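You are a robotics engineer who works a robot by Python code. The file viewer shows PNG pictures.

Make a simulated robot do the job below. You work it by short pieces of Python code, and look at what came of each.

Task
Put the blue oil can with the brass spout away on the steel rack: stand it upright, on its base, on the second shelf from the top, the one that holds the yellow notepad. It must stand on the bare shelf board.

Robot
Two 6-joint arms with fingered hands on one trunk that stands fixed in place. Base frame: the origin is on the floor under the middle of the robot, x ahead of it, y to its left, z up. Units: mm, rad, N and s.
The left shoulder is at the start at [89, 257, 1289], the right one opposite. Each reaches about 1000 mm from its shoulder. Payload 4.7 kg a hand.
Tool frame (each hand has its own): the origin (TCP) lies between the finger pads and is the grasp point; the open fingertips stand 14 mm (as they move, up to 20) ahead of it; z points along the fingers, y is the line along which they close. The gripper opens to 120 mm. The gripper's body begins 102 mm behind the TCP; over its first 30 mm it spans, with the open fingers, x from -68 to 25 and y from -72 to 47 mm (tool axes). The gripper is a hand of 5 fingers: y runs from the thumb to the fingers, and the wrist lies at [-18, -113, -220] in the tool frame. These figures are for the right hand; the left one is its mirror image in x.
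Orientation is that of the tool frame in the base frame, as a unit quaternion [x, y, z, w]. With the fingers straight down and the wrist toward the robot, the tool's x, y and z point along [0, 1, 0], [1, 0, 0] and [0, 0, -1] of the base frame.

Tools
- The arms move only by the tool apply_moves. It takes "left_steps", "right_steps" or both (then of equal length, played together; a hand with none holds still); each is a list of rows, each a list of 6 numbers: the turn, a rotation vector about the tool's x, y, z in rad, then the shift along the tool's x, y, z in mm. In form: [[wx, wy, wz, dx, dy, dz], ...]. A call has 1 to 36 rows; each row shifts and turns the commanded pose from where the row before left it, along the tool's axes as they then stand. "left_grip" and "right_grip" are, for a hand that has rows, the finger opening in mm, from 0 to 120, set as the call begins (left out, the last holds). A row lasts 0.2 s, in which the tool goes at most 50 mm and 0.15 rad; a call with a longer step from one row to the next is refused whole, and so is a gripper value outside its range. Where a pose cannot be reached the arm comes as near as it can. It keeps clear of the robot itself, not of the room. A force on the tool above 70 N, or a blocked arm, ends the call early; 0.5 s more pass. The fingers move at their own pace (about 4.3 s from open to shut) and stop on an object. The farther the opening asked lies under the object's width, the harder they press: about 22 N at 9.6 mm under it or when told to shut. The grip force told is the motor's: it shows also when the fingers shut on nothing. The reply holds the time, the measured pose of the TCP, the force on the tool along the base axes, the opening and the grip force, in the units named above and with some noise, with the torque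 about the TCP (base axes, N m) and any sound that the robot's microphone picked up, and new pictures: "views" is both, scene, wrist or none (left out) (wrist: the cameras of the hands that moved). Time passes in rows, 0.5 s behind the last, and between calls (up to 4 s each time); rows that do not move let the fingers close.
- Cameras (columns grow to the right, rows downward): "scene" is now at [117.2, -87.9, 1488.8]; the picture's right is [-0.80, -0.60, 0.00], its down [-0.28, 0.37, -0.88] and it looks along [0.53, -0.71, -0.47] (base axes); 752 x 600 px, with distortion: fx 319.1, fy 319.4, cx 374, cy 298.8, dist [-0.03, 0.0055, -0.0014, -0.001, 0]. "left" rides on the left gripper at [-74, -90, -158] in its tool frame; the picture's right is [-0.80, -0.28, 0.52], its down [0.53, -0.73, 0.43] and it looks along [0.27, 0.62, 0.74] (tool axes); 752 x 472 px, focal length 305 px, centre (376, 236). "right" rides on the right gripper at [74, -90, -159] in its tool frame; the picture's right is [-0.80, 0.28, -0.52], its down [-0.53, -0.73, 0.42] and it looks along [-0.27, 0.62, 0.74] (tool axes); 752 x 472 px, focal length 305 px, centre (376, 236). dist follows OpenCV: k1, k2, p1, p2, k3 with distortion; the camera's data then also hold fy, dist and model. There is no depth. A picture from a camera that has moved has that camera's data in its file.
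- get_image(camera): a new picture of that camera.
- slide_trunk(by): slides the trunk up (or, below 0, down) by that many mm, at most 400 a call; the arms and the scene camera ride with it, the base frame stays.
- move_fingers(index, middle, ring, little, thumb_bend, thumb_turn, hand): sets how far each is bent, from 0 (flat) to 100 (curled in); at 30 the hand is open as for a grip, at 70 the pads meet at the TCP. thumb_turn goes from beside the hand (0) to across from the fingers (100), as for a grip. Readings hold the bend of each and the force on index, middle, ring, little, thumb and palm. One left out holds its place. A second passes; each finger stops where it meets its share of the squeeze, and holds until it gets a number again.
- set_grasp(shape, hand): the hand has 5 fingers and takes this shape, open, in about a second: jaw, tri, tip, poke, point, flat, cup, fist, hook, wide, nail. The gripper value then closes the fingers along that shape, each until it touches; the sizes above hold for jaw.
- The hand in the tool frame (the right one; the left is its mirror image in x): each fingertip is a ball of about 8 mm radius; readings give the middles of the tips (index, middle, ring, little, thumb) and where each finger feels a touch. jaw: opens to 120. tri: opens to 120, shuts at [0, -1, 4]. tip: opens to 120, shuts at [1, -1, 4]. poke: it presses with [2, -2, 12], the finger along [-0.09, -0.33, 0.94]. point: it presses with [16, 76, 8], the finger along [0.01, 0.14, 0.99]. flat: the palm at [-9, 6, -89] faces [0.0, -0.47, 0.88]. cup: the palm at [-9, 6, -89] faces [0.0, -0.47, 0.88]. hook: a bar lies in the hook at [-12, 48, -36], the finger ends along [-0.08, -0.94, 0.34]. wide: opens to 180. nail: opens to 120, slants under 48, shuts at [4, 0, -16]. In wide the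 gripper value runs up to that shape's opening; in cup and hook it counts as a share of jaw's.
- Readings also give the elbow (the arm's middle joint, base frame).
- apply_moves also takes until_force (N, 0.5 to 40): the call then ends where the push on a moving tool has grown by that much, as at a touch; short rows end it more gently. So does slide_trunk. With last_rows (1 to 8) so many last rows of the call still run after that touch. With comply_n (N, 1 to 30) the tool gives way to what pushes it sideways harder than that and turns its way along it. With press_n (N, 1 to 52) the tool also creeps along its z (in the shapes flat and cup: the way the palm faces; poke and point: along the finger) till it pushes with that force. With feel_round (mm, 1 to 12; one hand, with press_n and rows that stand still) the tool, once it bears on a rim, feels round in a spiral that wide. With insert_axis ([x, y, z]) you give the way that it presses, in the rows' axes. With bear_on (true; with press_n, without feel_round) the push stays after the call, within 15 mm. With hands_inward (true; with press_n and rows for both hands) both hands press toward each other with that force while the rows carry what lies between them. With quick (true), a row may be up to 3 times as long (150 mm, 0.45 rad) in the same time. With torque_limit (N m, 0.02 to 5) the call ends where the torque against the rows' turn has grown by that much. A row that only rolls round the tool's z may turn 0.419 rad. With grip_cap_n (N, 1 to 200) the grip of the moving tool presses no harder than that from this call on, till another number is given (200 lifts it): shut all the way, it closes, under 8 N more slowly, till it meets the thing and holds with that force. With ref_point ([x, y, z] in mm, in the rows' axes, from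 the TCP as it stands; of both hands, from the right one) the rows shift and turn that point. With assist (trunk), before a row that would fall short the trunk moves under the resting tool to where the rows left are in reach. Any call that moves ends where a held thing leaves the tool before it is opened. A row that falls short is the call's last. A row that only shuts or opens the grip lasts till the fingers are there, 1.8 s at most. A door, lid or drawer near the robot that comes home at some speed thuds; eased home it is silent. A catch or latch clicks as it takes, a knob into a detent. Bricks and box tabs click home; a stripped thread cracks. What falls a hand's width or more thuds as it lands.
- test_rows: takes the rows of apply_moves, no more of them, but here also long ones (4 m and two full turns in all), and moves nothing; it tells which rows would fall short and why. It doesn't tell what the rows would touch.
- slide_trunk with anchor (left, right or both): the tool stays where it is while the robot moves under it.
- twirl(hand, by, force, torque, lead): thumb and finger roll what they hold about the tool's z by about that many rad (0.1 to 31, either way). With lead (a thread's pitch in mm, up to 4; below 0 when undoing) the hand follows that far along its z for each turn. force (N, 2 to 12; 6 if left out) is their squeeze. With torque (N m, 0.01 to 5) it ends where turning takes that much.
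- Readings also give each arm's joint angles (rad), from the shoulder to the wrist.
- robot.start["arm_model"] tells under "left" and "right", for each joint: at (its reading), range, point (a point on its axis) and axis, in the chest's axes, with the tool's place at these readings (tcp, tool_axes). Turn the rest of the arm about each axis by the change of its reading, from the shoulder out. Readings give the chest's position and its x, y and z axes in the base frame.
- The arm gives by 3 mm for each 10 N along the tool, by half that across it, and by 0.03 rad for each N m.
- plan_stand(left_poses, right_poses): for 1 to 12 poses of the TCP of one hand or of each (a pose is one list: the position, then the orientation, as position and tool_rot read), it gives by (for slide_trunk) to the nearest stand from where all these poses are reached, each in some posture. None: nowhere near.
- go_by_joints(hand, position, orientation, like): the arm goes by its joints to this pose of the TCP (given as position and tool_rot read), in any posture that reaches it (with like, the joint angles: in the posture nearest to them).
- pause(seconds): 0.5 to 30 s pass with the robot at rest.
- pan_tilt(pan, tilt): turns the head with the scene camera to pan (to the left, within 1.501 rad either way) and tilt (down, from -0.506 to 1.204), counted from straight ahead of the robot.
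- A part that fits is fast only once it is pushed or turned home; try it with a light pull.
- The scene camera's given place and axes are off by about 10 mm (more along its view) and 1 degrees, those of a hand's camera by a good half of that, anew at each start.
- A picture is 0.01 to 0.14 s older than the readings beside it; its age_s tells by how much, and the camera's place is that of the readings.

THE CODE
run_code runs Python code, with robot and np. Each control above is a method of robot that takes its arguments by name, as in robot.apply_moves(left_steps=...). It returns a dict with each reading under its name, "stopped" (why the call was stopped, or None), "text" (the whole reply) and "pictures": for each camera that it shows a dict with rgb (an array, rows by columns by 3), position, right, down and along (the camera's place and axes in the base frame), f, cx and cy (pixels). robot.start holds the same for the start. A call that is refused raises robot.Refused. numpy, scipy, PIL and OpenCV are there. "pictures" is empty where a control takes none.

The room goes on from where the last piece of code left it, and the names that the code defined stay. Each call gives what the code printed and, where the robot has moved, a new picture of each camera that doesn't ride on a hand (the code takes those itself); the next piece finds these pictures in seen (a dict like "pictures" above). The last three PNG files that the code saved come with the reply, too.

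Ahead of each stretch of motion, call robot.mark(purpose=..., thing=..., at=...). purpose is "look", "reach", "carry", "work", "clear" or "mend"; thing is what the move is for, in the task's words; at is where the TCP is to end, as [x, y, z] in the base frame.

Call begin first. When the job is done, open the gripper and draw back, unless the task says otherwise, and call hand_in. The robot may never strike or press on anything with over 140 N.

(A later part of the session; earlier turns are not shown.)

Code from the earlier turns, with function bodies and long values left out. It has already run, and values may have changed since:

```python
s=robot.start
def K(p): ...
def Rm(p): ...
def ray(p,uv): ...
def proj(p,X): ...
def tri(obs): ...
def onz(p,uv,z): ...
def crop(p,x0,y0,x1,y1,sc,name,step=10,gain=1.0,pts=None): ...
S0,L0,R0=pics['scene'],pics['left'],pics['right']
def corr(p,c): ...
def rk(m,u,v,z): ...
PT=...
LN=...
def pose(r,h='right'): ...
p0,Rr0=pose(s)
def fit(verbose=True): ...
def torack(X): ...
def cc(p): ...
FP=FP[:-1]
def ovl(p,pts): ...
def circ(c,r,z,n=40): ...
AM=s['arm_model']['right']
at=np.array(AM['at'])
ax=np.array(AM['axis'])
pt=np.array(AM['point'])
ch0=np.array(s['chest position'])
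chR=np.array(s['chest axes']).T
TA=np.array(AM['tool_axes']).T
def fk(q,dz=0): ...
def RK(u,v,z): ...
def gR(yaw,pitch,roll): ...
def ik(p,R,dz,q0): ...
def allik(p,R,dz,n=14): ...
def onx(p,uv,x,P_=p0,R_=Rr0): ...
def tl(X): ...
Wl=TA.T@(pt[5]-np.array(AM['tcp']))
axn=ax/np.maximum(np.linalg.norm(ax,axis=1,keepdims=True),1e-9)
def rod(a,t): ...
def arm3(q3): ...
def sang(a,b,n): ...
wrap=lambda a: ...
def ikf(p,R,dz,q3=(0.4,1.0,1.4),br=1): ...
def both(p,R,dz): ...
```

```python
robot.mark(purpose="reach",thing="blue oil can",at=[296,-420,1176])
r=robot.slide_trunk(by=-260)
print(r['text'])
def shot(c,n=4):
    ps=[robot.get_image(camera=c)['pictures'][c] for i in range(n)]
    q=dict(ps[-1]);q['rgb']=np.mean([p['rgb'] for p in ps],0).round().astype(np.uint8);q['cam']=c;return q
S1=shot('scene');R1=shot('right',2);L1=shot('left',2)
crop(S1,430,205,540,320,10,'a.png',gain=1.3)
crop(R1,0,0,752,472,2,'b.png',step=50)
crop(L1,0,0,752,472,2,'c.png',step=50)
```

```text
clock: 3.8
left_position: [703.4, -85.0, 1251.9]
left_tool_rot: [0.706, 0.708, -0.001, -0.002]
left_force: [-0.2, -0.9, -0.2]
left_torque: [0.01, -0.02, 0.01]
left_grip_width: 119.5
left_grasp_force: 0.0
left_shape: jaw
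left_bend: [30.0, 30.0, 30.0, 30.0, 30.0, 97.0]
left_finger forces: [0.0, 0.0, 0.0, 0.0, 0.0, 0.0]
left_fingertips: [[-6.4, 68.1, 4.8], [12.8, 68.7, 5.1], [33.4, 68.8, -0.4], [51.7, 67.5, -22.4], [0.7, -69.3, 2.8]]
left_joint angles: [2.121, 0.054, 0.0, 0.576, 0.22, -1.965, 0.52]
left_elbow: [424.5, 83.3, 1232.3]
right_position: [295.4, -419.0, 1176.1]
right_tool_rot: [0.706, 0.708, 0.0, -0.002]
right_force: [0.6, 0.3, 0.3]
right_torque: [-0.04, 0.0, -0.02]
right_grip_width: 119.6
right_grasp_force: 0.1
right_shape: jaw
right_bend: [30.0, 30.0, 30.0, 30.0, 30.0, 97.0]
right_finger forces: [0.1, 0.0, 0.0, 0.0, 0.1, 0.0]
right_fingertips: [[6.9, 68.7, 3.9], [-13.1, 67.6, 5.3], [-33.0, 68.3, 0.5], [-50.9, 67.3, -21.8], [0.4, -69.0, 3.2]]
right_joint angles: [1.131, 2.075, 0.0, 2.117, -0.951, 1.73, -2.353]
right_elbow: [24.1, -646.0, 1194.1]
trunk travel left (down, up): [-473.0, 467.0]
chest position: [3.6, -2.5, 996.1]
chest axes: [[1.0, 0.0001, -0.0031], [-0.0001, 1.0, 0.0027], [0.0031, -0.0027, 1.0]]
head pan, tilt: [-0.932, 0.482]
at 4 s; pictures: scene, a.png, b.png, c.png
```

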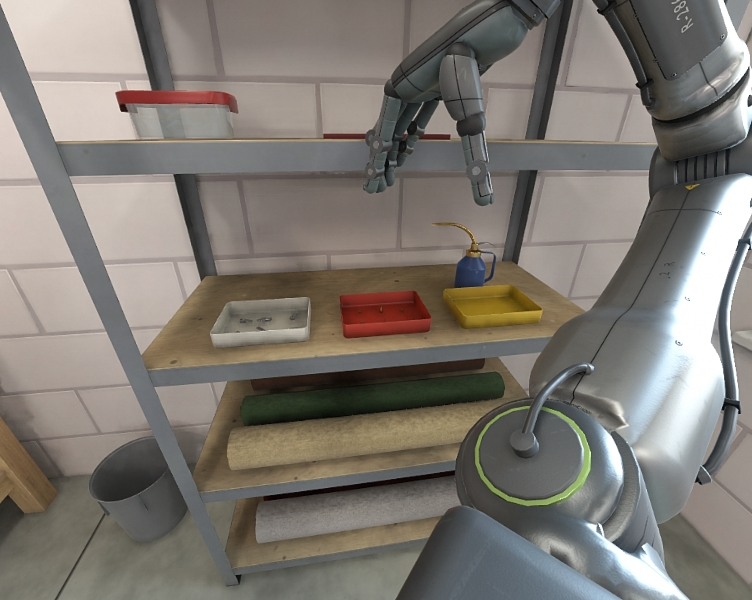

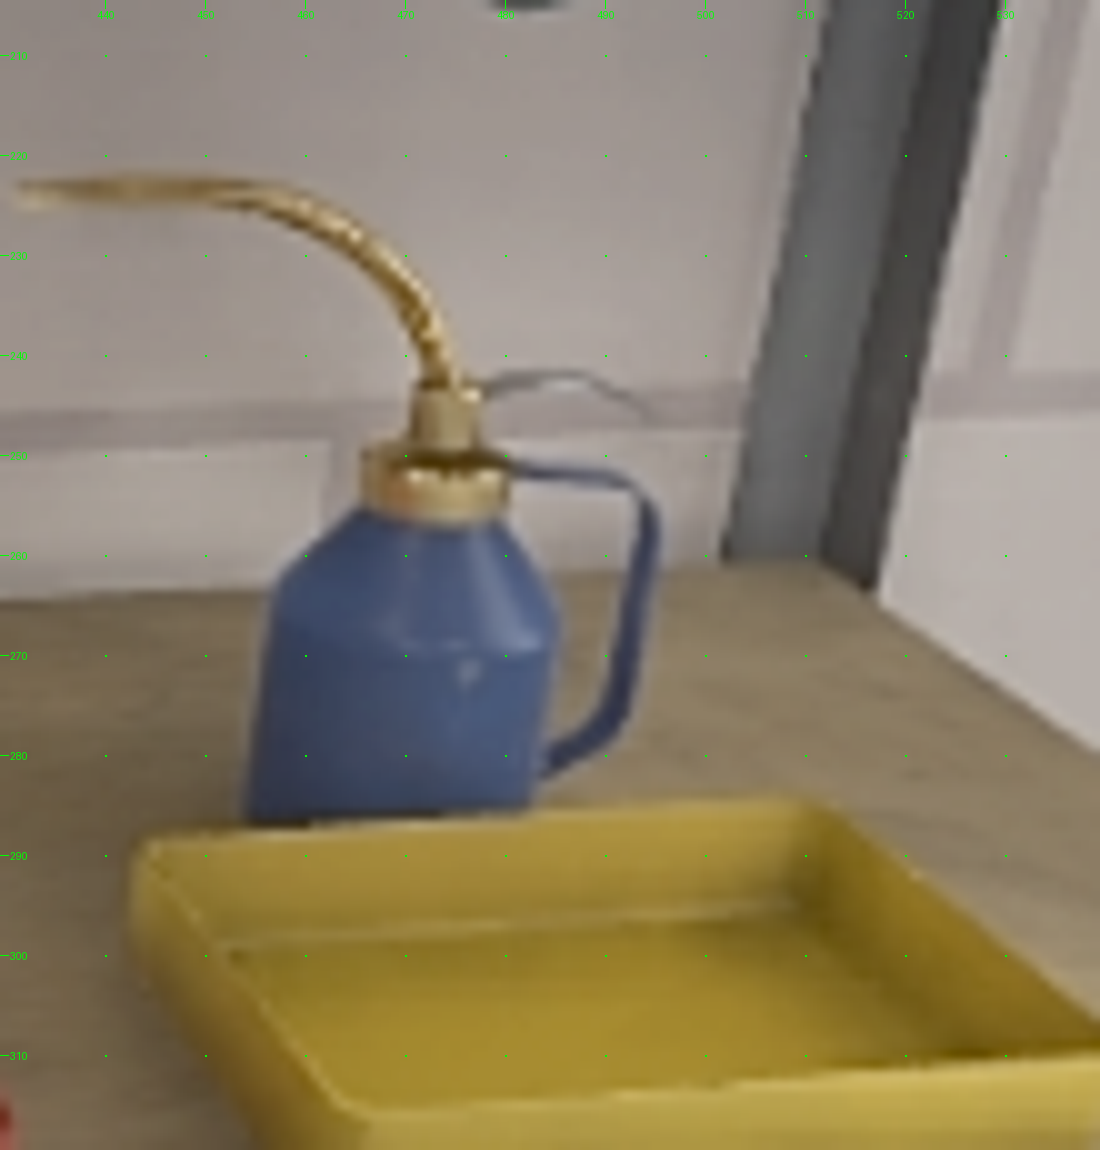

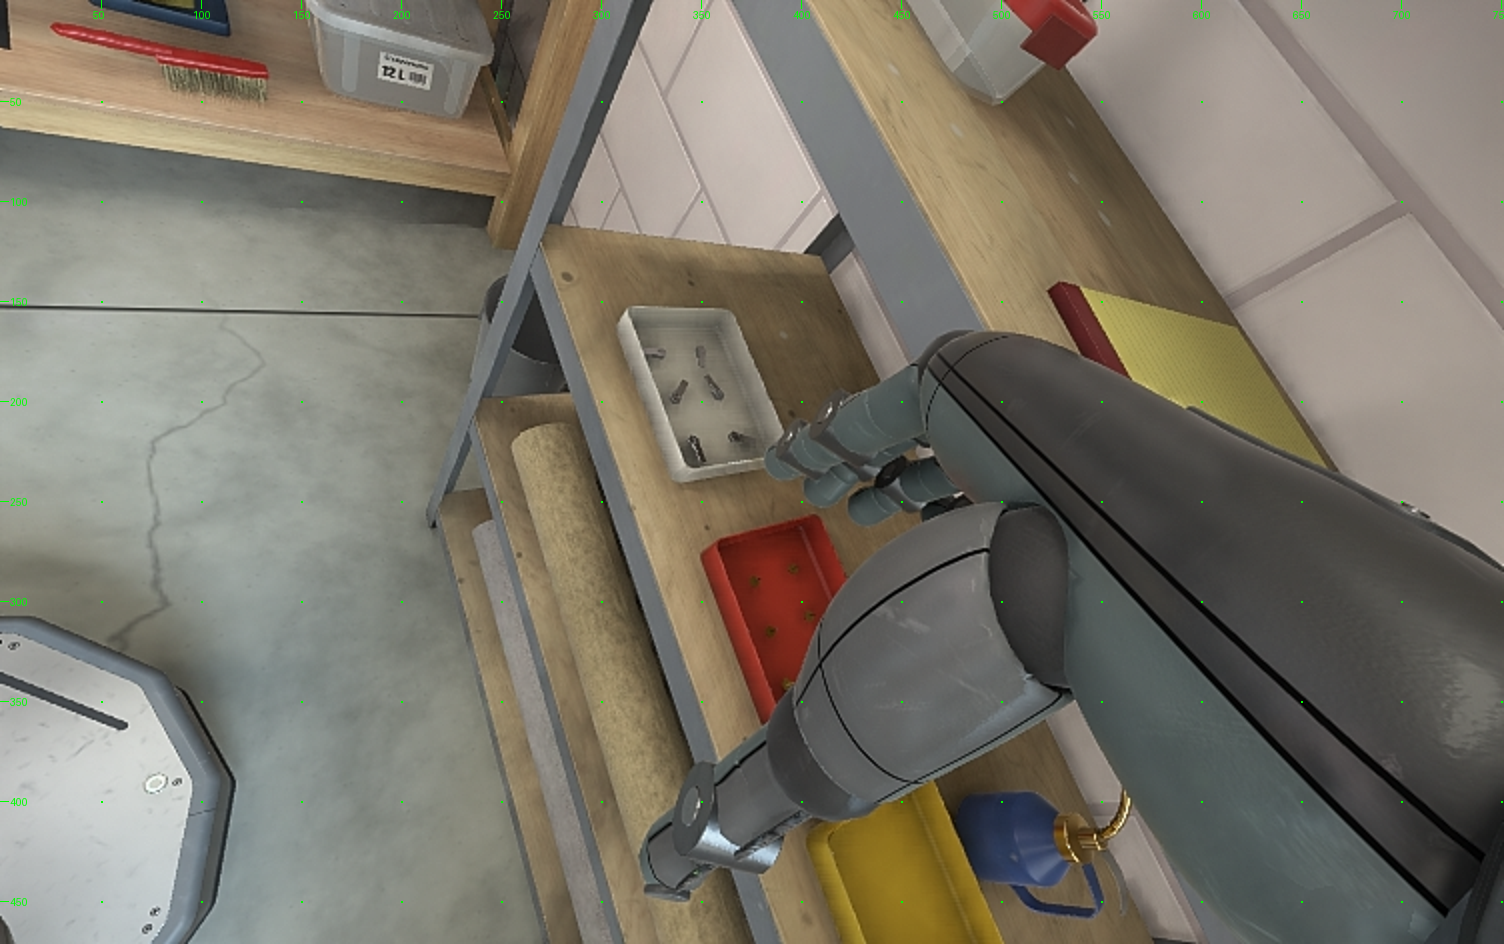

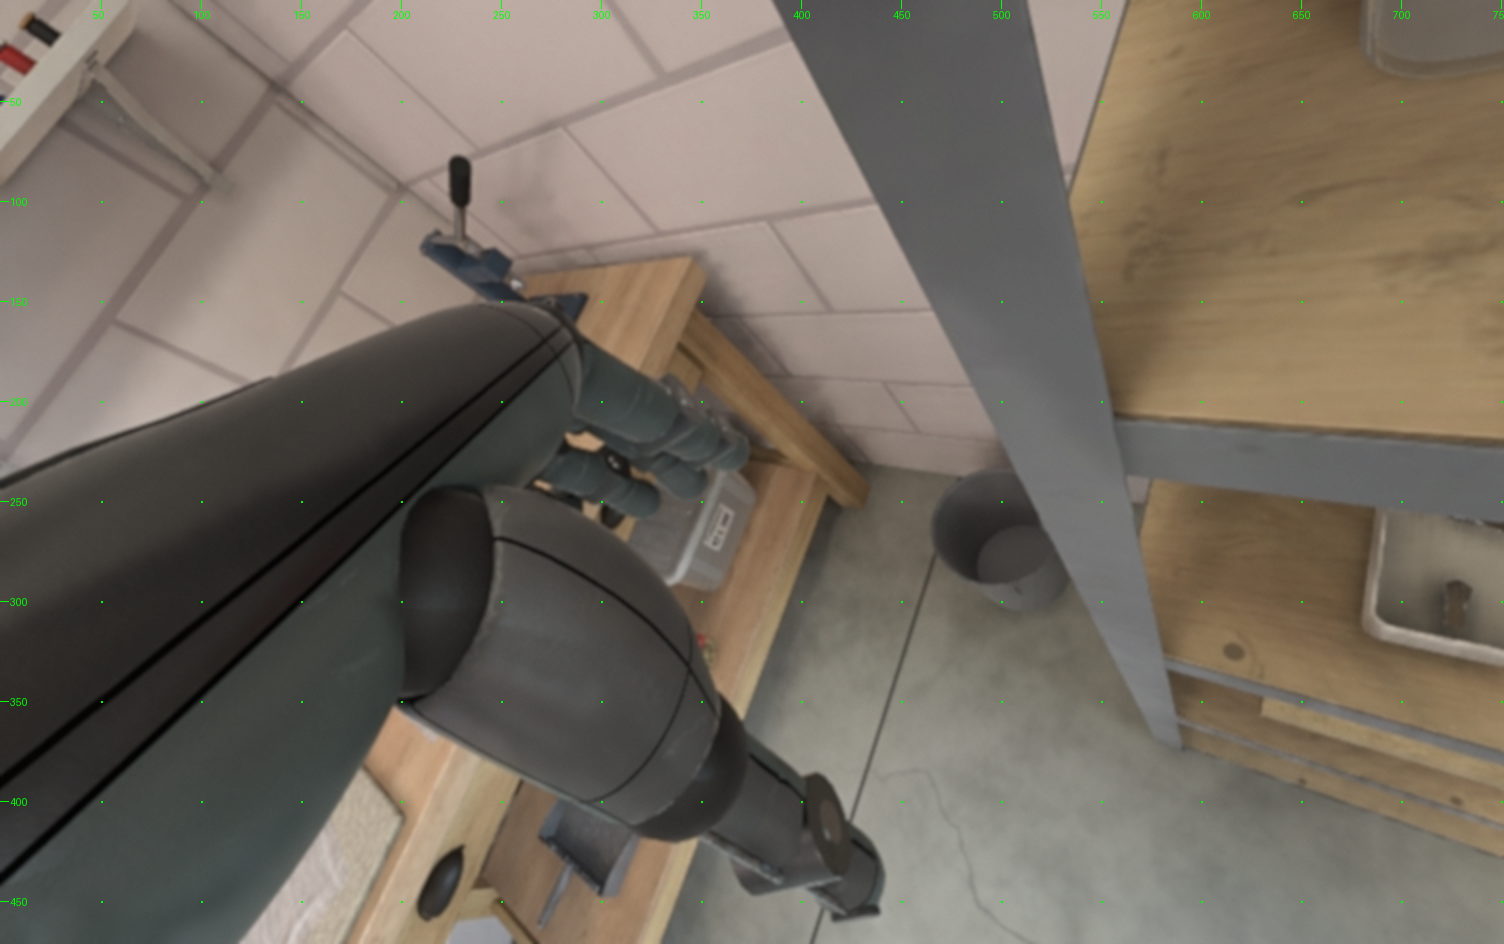

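```python
R1=shot('right',5)
crop(R1,460,380,580,472,11,'a.png',gain=1.3)
crop(R1,250,90,500,330,5,'b.png')
crop(S1,30,120,300,400,5,'c.png')
```

```text
at 4 s; pictures: a.png, b.png, c.png
```

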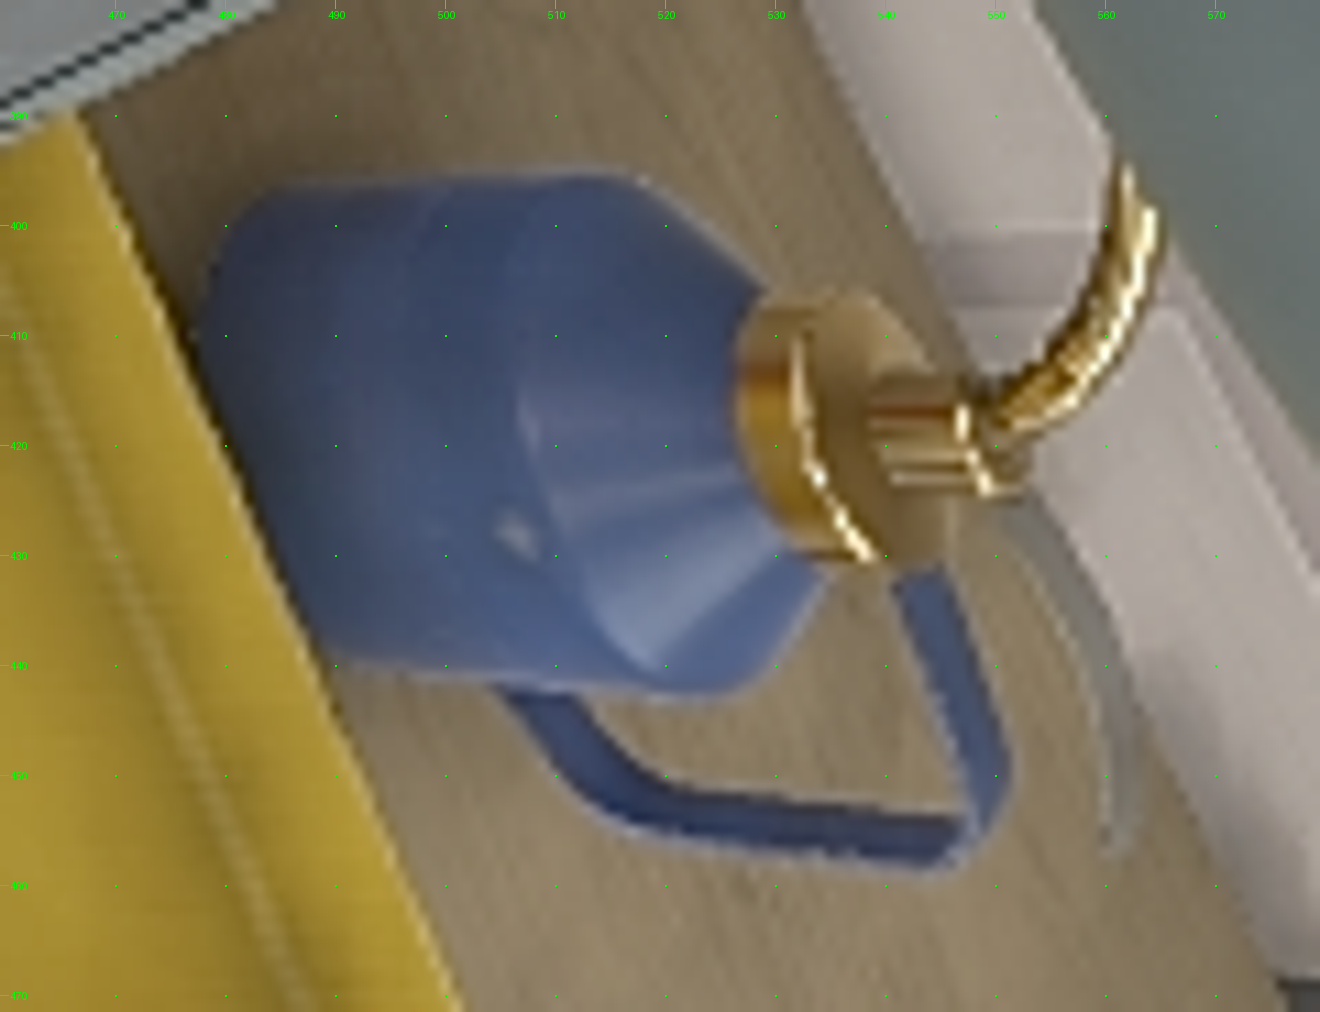

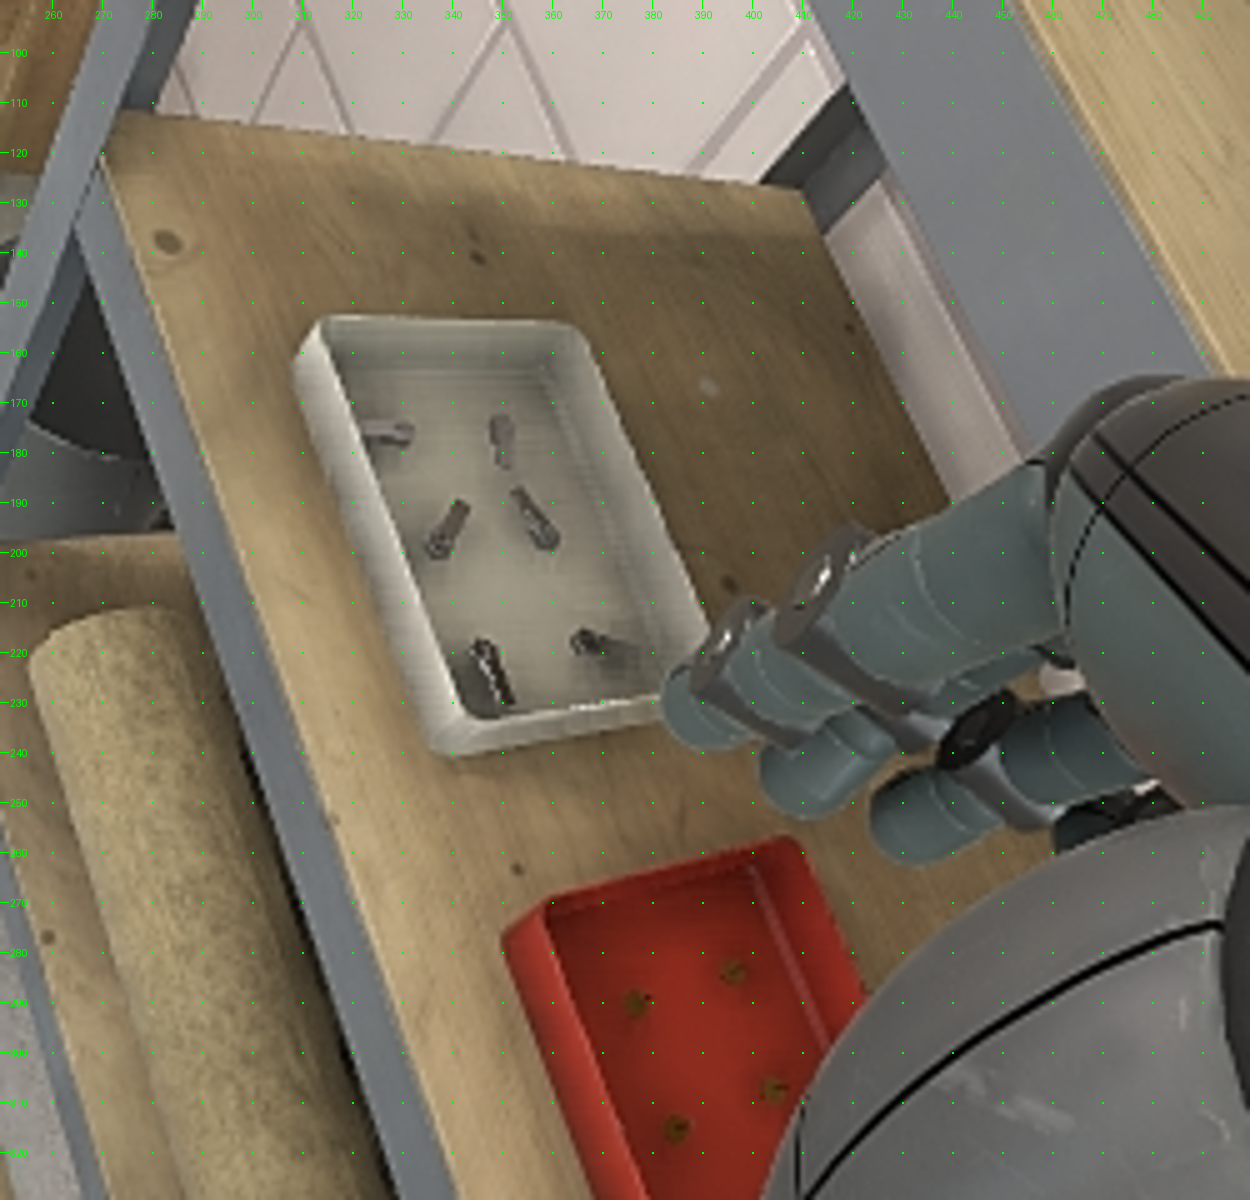

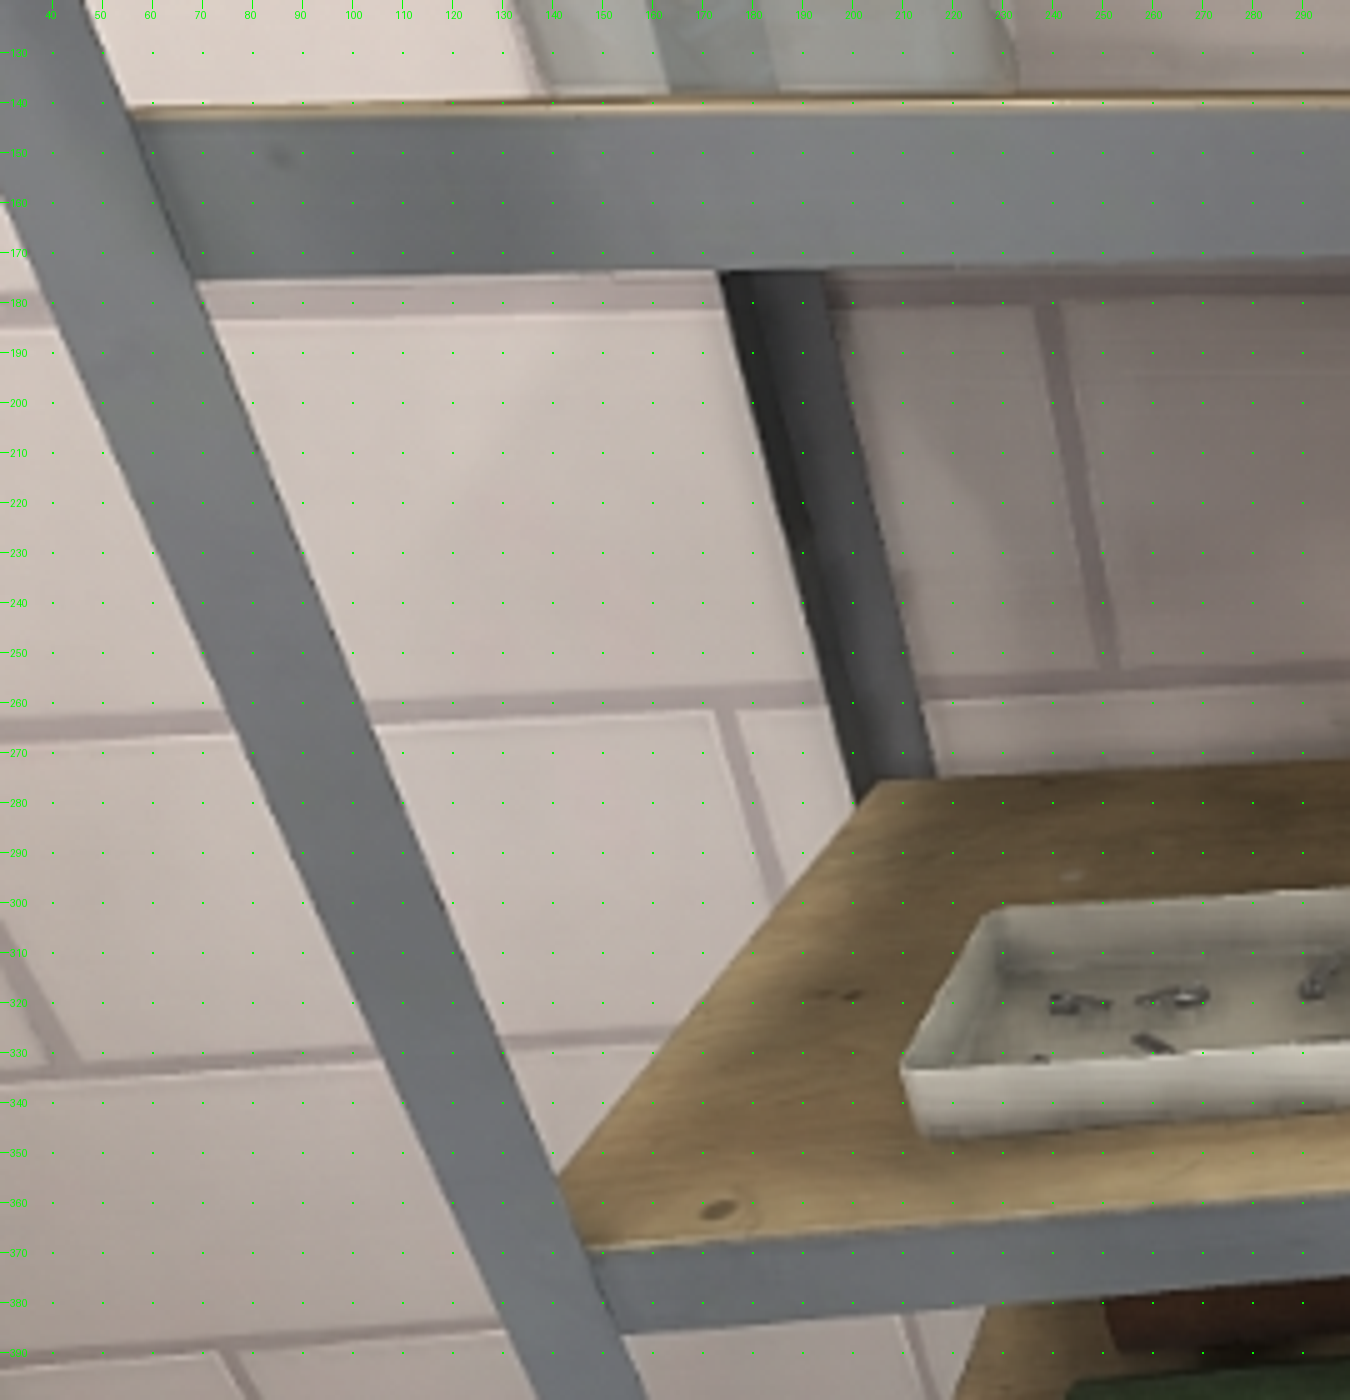

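```python
crop(S1,320,240,610,375,5,'a.png')
crop(S1,420,120,680,200,5,'b.png')
crop(L1,530,190,752,390,5,'c.png')
```

```text
at 4 s; pictures: a.png, b.png, c.png
```

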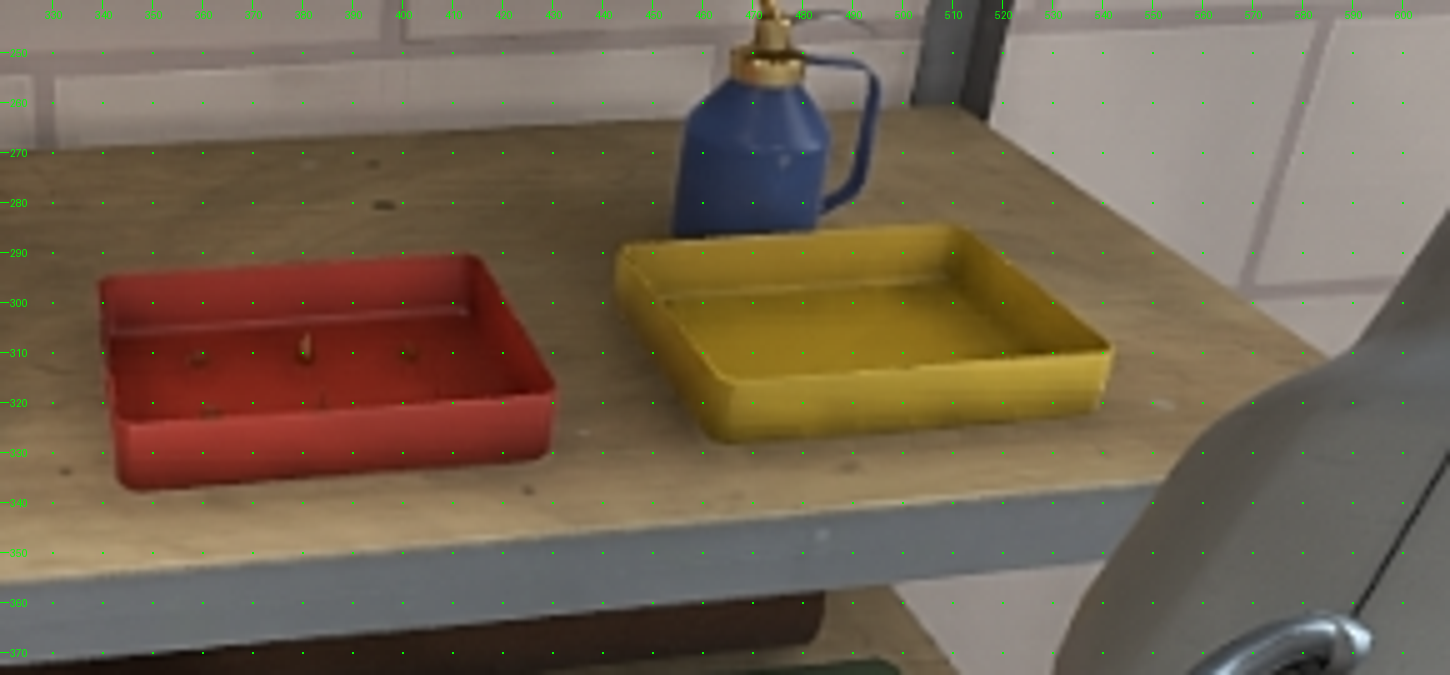

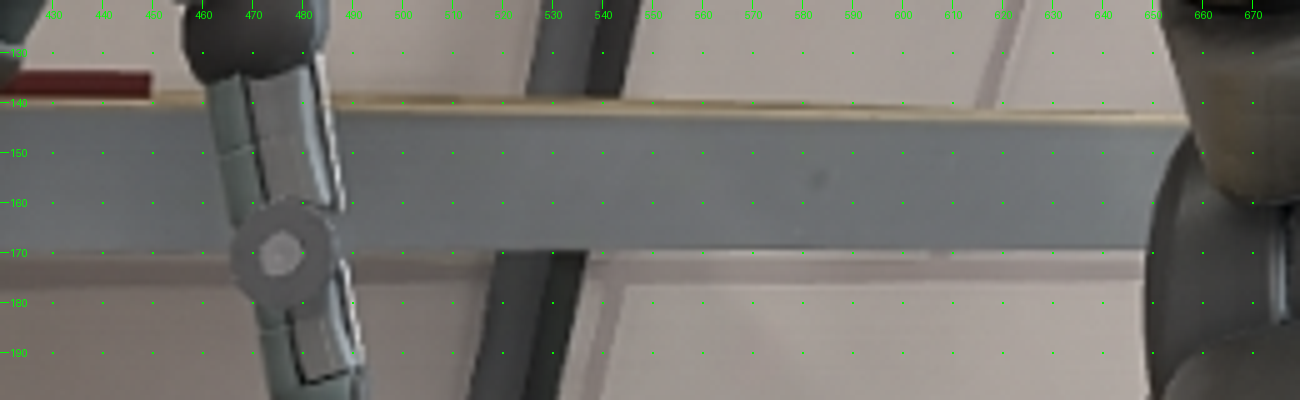

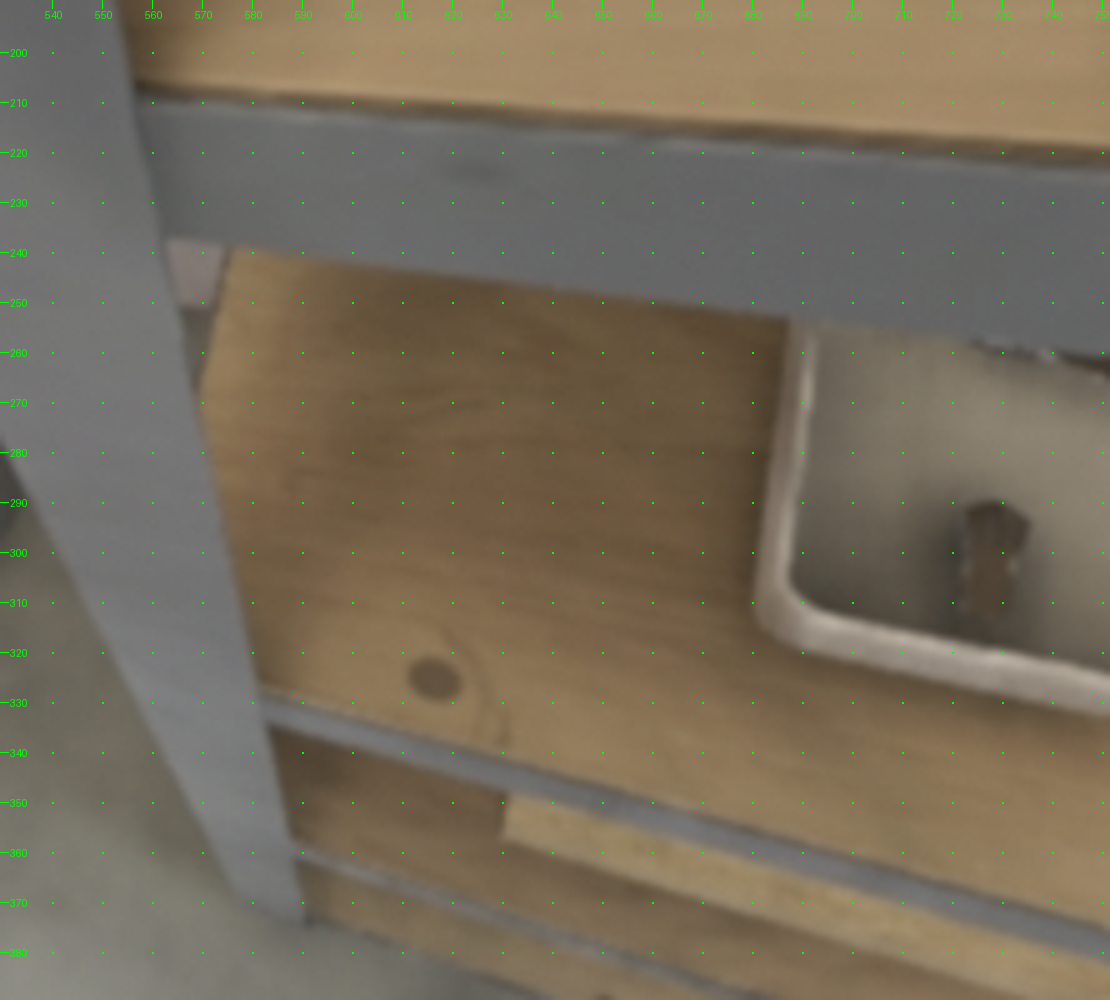

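```python
d=dict(PT)
d['pw,2,z2']+=[(S1,(55.2,141)),(L1,(556,205.5))]
d['pw,0,z2-b']+=[(S1,(68.5,175.6)),(L1,(562.3,237))]
d['pw,2,z3']+=[(S1,(146.3,368.6)),(L1,(581.3,327.2)),(R1,(269.8,120.5))]
d['pw,0,z3-b']+=[(S1,(153.5,386.5)),(L1,(583,334.5)),(R1,(264.7,134.5))]
d['0,D,z3']+=[(S1,(205,275.6)),(R1,(409.8,127))]
d['W,D,z3']+=[(S1,(511.3,260.3))]
LN[0][2].extend([(S1,(650,142.2)),(S1,(290,139.3)),(R1,(496,160)),(L1,(750,218.7))])
LN[1][2].extend([(S1,(550,335.3)),(S1,(330,354.3)),(R1,(342,329)),(L1,(750,374.3))])
LN[3][2].extend([(S1,(583,310))])
LN.append(('0,0,z2-b','W,0,z2-b',[(S1,(645,169.2)),(S1,(500,169.6)),(S1,(290,172)),(R1,(453,178))]))
LN.append(('0,D,z3','W,D,z3',[(R1,(533,381)),(R1,(575,468))]))
FP[0][1].extend([(S1,(173.2,361.4)),(R1,(283,137.8)),(L1,(616.4,325.3))])
FP[1][1].extend([(S1,(332.5,333.6)),(R1,(352.8,263.2))])
FP[2][1].extend([(S1,(425.2,337.5))])
FP[3][1].extend([(S1,(200,318.5)),(R1,(345,141))])
FP[4][1].extend([(R1,(376.6,290.2))])
FP.append(('z3',[(S0,(393.6,353)),(S1,(396.2,280.4))]))
FP.append(('z3',[(S0,(259.6,371.4)),(S1,(243.8,294.5)),(R1,(391.2,166.6))]))
FP.append((None,[(S0,(545,298)),(S1,(583.3,155.3))]))
FP.append((None,[(S0,(461.7,328)),(S1,(474.4,243.3)),(R1,(549.6,419))]))   # pump top
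M,C,F=fit()
U=rk(M,1,0,0)-rk(M,0,0,0);V=rk(M,0,1,0)-rk(M,0,0,0)
def T(*o):
    X,e=tri([(cc(p),uv) for p,uv in o]);return (torack(X)-[0,0,M['z3']]).round(1),e
print('pump top',T((S0,(461.7,328)),(S1,(474.4,243.3)),(R1,(549.6,419))))
print('cap top',T((S0,(460.8,333.4)),(S1,(473.2,250.4)),(R1,(539,418.3))))
print('lever tip',T((S0,(480,329)),(S1,(494.5,246)),(R1,(561,457))))
print('handle top corner',T((S0,(478.3,335.3)),(S1,(493,253.6)),(R1,(549,453.5))))
print('handle low corner',T((S0,(476.3,353.5)),(S1,(490.5,277)),(R1,(517,452))))
print('spout mid',T((S0,(455,318.3)),(S1,(465,228.8)),(R1,(562.5,401))))
print('tray',T((S0,(433.5,370)),(S1,(443,288.3))),T((S0,(494,364)),(S1,(511.5,284))),T((S0,(518.5,397)),(S1,(543,309))),T((S0,(450,405)),(S1,(465,316))))
```

```text
{'ox': (np.float64(736.734), np.float64(2.875)), 'oy': (np.float64(-178.897), np.float64(3.294)), 'yaw': (np.float64(-2.355), np.float64(0.005)), 'W': (np.float64(989.337), np.float64(3.641)), 'D': (np.float64(441.007), np.float64(2.664)), 'z1': (np.float64(1597.108), np.float64(1.902)), 'z2': (np.float64(1222.99), np.float64(1.677)), 'z3': (np.float64(849.713), np.float64(1.947)), 'b': (np.float64(42.284), np.float64(0.834)), 'pw': (np.float64(31.886), np.float64(1.195)), 'zt': (np.float64(1599.351), np.float64(1.915))} -134.91536598367804
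{'scene': array([ 0.008, -0.001, -0.005,  2.157,  0.357, -0.764]), 'left': array([-0.004, -0.007,  0.008, -0.232, -3.433,  6.329]), 'right': array([-0.002, -0.001, -0.007, -0.121, -7.865, -7.744])}
[-0.2 -0.3 -0.1  0.6 -0.9  0.3 -0.4  0.2 -0.  -0.3  0.   1.3 -0.2  0.7  0.6 -0.   0.5 -0.7 -0.2  0.3 -0.6  0.6 -0.8  0.5 -0.   0.1  0.1 -0.3  0.3  0.1 -0.7
  0.5  0.5  0.7  0.6 -0.2  0.3 -0.3  0.4  0.7 -0.6 -0.5  0.2  2.1  0.3  0.2 -0.4 -1.1 -0.4  0.   0.5  0.3  0.  -0.1  0.1 -0.1 -0.1 -0.1 -0.2  0.3  0.1 -0.
 -0.2  0.1 -1.1 -0.2 -0.6  1.   0.6 -0.8 -0.6  0.1 -2.1  1.5  0.1 -0.1  0.3  0.3 -0.3  0.6 -0.1  0.1 -0.6  0.4  0.5 -0.3 -0.1  0.6 -0.1  0.1 -0.3  0.1 -0.5
  0.5  0.2 -0.8 -0.4  0.3  1.1 -0.5 -0.4  0.1  0.3  0.4 -0.1 -0.7  0.6  0.1 -0.  -0.3 -1.1  0.8 -0.5 -0.4  0.1  0.2  0.5  0.4  0.1  0.2 -0.1 -0.6  0.1 -0.1
  0.2  0.2  0.2 -0.1  0.   0.1  0.2  0.2  0.3  0.6 -0.1  0.  -0.  -0.7 -0.1  0.1  0.1  0.3  0.5 -0.2 -0.4 -0.1 -0.  -0.   0.1 -0.1 -0.  -0.   0.1 -0.1 -0.1
 -0.1  0.1 -0.   0.5  0.3  0.  -0.5 -0.   0.1  0.  -0.  -0.1 -0.  -0.1 -0.1  0.1  0.1  0.   0.2  0.1 -0.   0.1  0.1 -0.2 -0.   0.   0.  -0.  -0.   0.2 -0.8
 -0.   0.  -0.4  0.1 -0.3 -0.5 -0.5 -0.   0.7 -0.  -0.4  0.3  0.1 -0.1 -0.6 -1.   1.1 -0.1 -0.8  0.9 -0.3 -0.2 -1.  -0.  -1.9 -1.1]
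pump top (array([753.3, 255.5, 127.2]), [array([ 0.1, -0.3]), array([-0.,  0.]), array([-0.6,  0. ])])
cap top (array([752.9, 255.5, 107.7]), [array([-0. , -0.3]), array([-0.,  0.]), array([-0.4,  0.2])])
lever tip (array([811.6, 252.3, 118.7]), [array([0.1, 0.2]), array([ 0.6, -0. ]), array([-0.1, -1.3])])
handle top corner (array([809.7, 252.2,  97.6]), [array([ 0.1, -0.2]), array([0.1, 0. ]), array([-0.5, -0.3])])
handle low corner (array([815.5, 253.8,  28.2]), [array([ 0.1, -0.5]), array([-0.1,  0.1]), array([-0.8,  0. ])])
spout mid (array([721.9, 250.1, 167.9]), [array([-0.9, -0.7]), array([0.9, 0.1]), array([-1. ,  0.4])])
tray (array([651.8, 184.2,  36.9]), [array([0.1, 0. ]), array([-0.1, -0. ])]) (array([837.9, 183.8,  37.4]), [array([-0., -0.]), array([0., 0.])]) (array([836.5,  46.4,  39.1]), [array([-0.2, -0.1]), array([0.2, 0. ])]) (array([653.8,  49.9,  34.5]), [array([0.5, 0.1]), array([-0.6, -0.1])])
at 4 s; pictures: none, as the robot has not moved
```

```python
z3=M['z3'];z2=M['z2']
def onv(p,uv,v):
    o,d=ray(cc(p),uv);o2=torack(o);d2=torack(o+d)-o2;return (o2+d2*(v-o2[1])/d2[1]-[753,0,z3]).round(1)
print([onv(S1,uv,255.5) for uv in [(431,224),(443,223.5),(455,224),(463,227.5),(470,234),(474,242)]])
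print([onv(S1,uv,255.5) for uv in [(481,251),(492,252.8),(494.5,257),(491.5,275),(484,281),(486,242),(494.5,246)]])
cu,cv=753,255.5
def canpts(cu,cv,z,r=37.5,h=68):
    c=RK(cu,cv,z);return np.vstack([circ(c,r,z),circ(c,r,z+h),circ(c,19,z+96),circ(c,19,z+107.5)])
crop(R1,460,380,580,472,11,'a.png',gain=1.3,pts=ovl(R1,canpts(cu,cv,z3)))
crop(S1,425,215,505,300,12,'b.png',gain=1.3,pts=ovl(S1,canpts(cu,cv,z3)))
```

```text
[array([-122.6,  255.5,  181.5]), array([-91.5, 255.5, 181.9]), array([-59.7, 255.5, 179.7]), array([-37.1, 255.5, 170.2]), array([-15.6, 255.5, 152.6]), array([ -1.3, 255.5, 130.8])]
[array([ 22.4, 255.5, 105.2]), array([ 55. , 255.5,  98.8]), array([ 64.6, 255.5,  86.5]), array([ 65.6, 255.5,  33.6]), array([ 46.2, 255.5,  16.5]), array([ 32.4, 255.5, 129.6]), array([ 58.7, 255.5, 117.6])]
at 4 s; pictures: a.png, b.png
```

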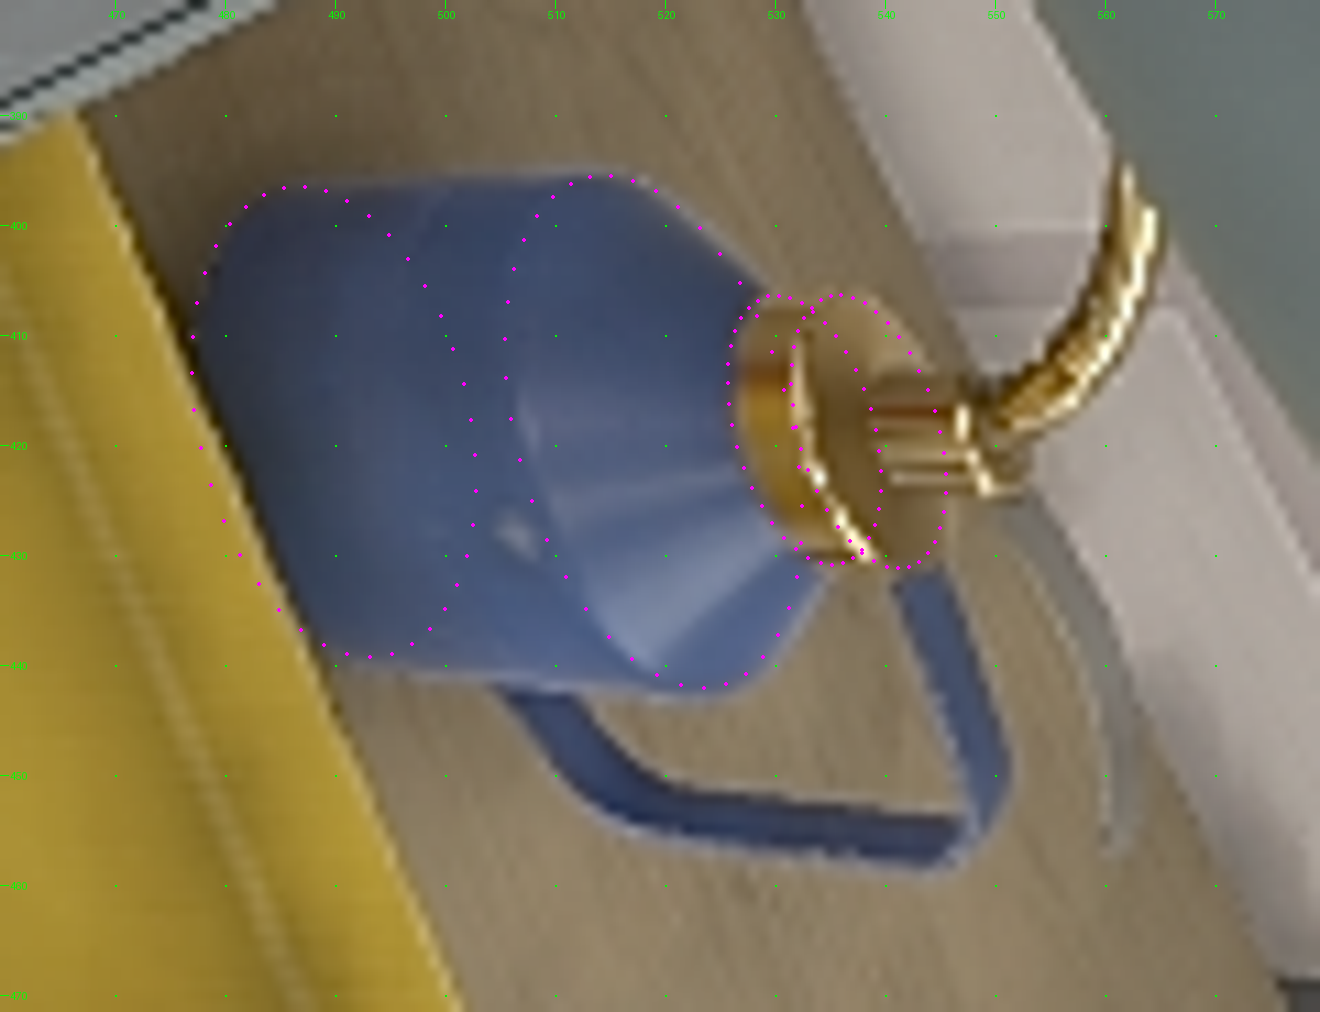

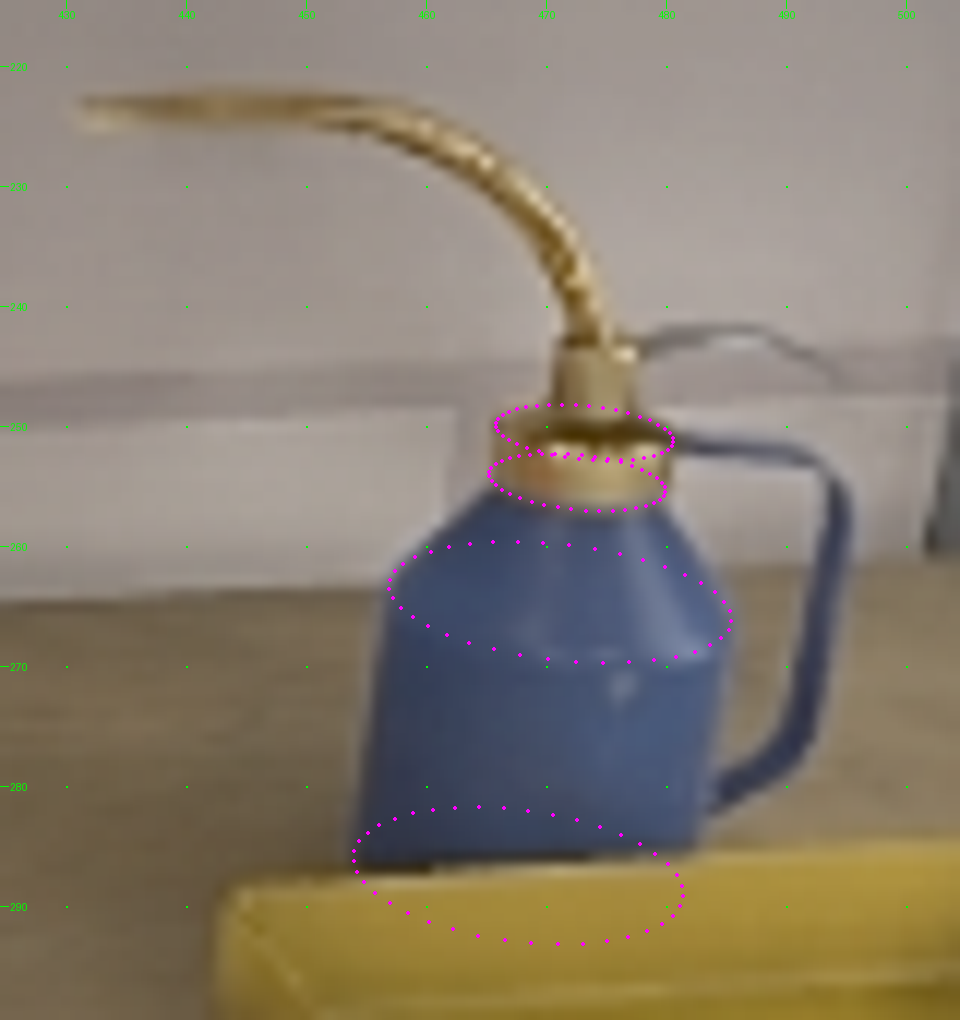

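```python
PITCH=36
def ok(q): return q[1]>2.02 and q[1]<2.52 and q[3]<2.42 and abs(q[5])<1.95 and abs(q[4])<2.8 and abs(q[6])<2.9 and q[0]>-1.1
for dz in (-470,-540):
  print('dz',dz)
  for v in (250,170,90,10,-70,-110):
    line=f'v={v:5d} '
    for u in range(450,801,50):
        ys=[]
        for yaw in range(-110,41,10):
            o=ikf(RK(u,v,z3+120),gR(yaw,PITCH,0),dz,(0.3,2.4,1.8))
            if o and ok(o[0]): ys.append(yaw)
        line+=f'| u{u}: '+(f'{min(ys):4d}..{max(ys):4d}' if ys else ' '*10)
    print(line)
```

```text
dz -470
v=  250 | u450:  -50.. -30| u500:  -30.. -20| u550:  -20.. -10| u600:  -10..  10| u650:    0..  20| u700:   10..  30| u750:   20..  40| u800:   30..  40
v=  170 | u450:  -40.. -30| u500:  -30.. -20| u550:  -10..   0| u600:    0..  10| u650:   20..  30| u700:           | u750:           | u800:           
v=   90 | u450:  -40.. -30| u500:  -20.. -20| u550:  -10..   0| u600:           | u650:           | u700:           | u750:           | u800:           
v=   10 | u450:  -40.. -40| u500:  -30.. -30| u550:  -10.. -10| u600:           | u650:           | u700:           | u750:           | u800:           
v=  -70 | u450:           | u500:           | u550:           | u600:           | u650:           | u700:           | u750:           | u800:           
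v= -110 | u450:           | u500:           | u550:           | u600:           | u650:           | u700:           | u750:           | u800:           
dz -540
v=  250 | u450: -100.. -40| u500:  -50.. -30| u550:  -30.. -10| u600:  -20..   0| u650:  -10..  10| u700:    0..  20| u750:   10..  40| u800:   20..  40
v=  170 | u450:  -50.. -40| u500:  -40.. -20| u550:  -20.. -10| u600:  -10..   0| u650:   10..  20| u700:           | u750:           | u800:           
v=   90 | u450:  -50.. -40| u500:  -30.. -30| u550:  -20.. -10| u600:    0..   0| u650:           | u700:           | u750:           | u800:           
v=   10 | u450:  -50.. -40| u500:  -40.. -30| u550:  -20.. -20| u600:           | u650:           | u700:           | u750:           | u800:           
v=  -70 | u450:  -60.. -50| u500:  -50.. -40| u550:  -30.. -30| u600:           | u650:           | u700:           | u750:           | u800:           
v= -110 | u450:  -60.. -60| u500:  -50.. -50| u550:  -40.. -40| u600:           | u650:           | u700:           | u750:           | u800:
at 4 s; pictures: none, as the robot has not moved
```

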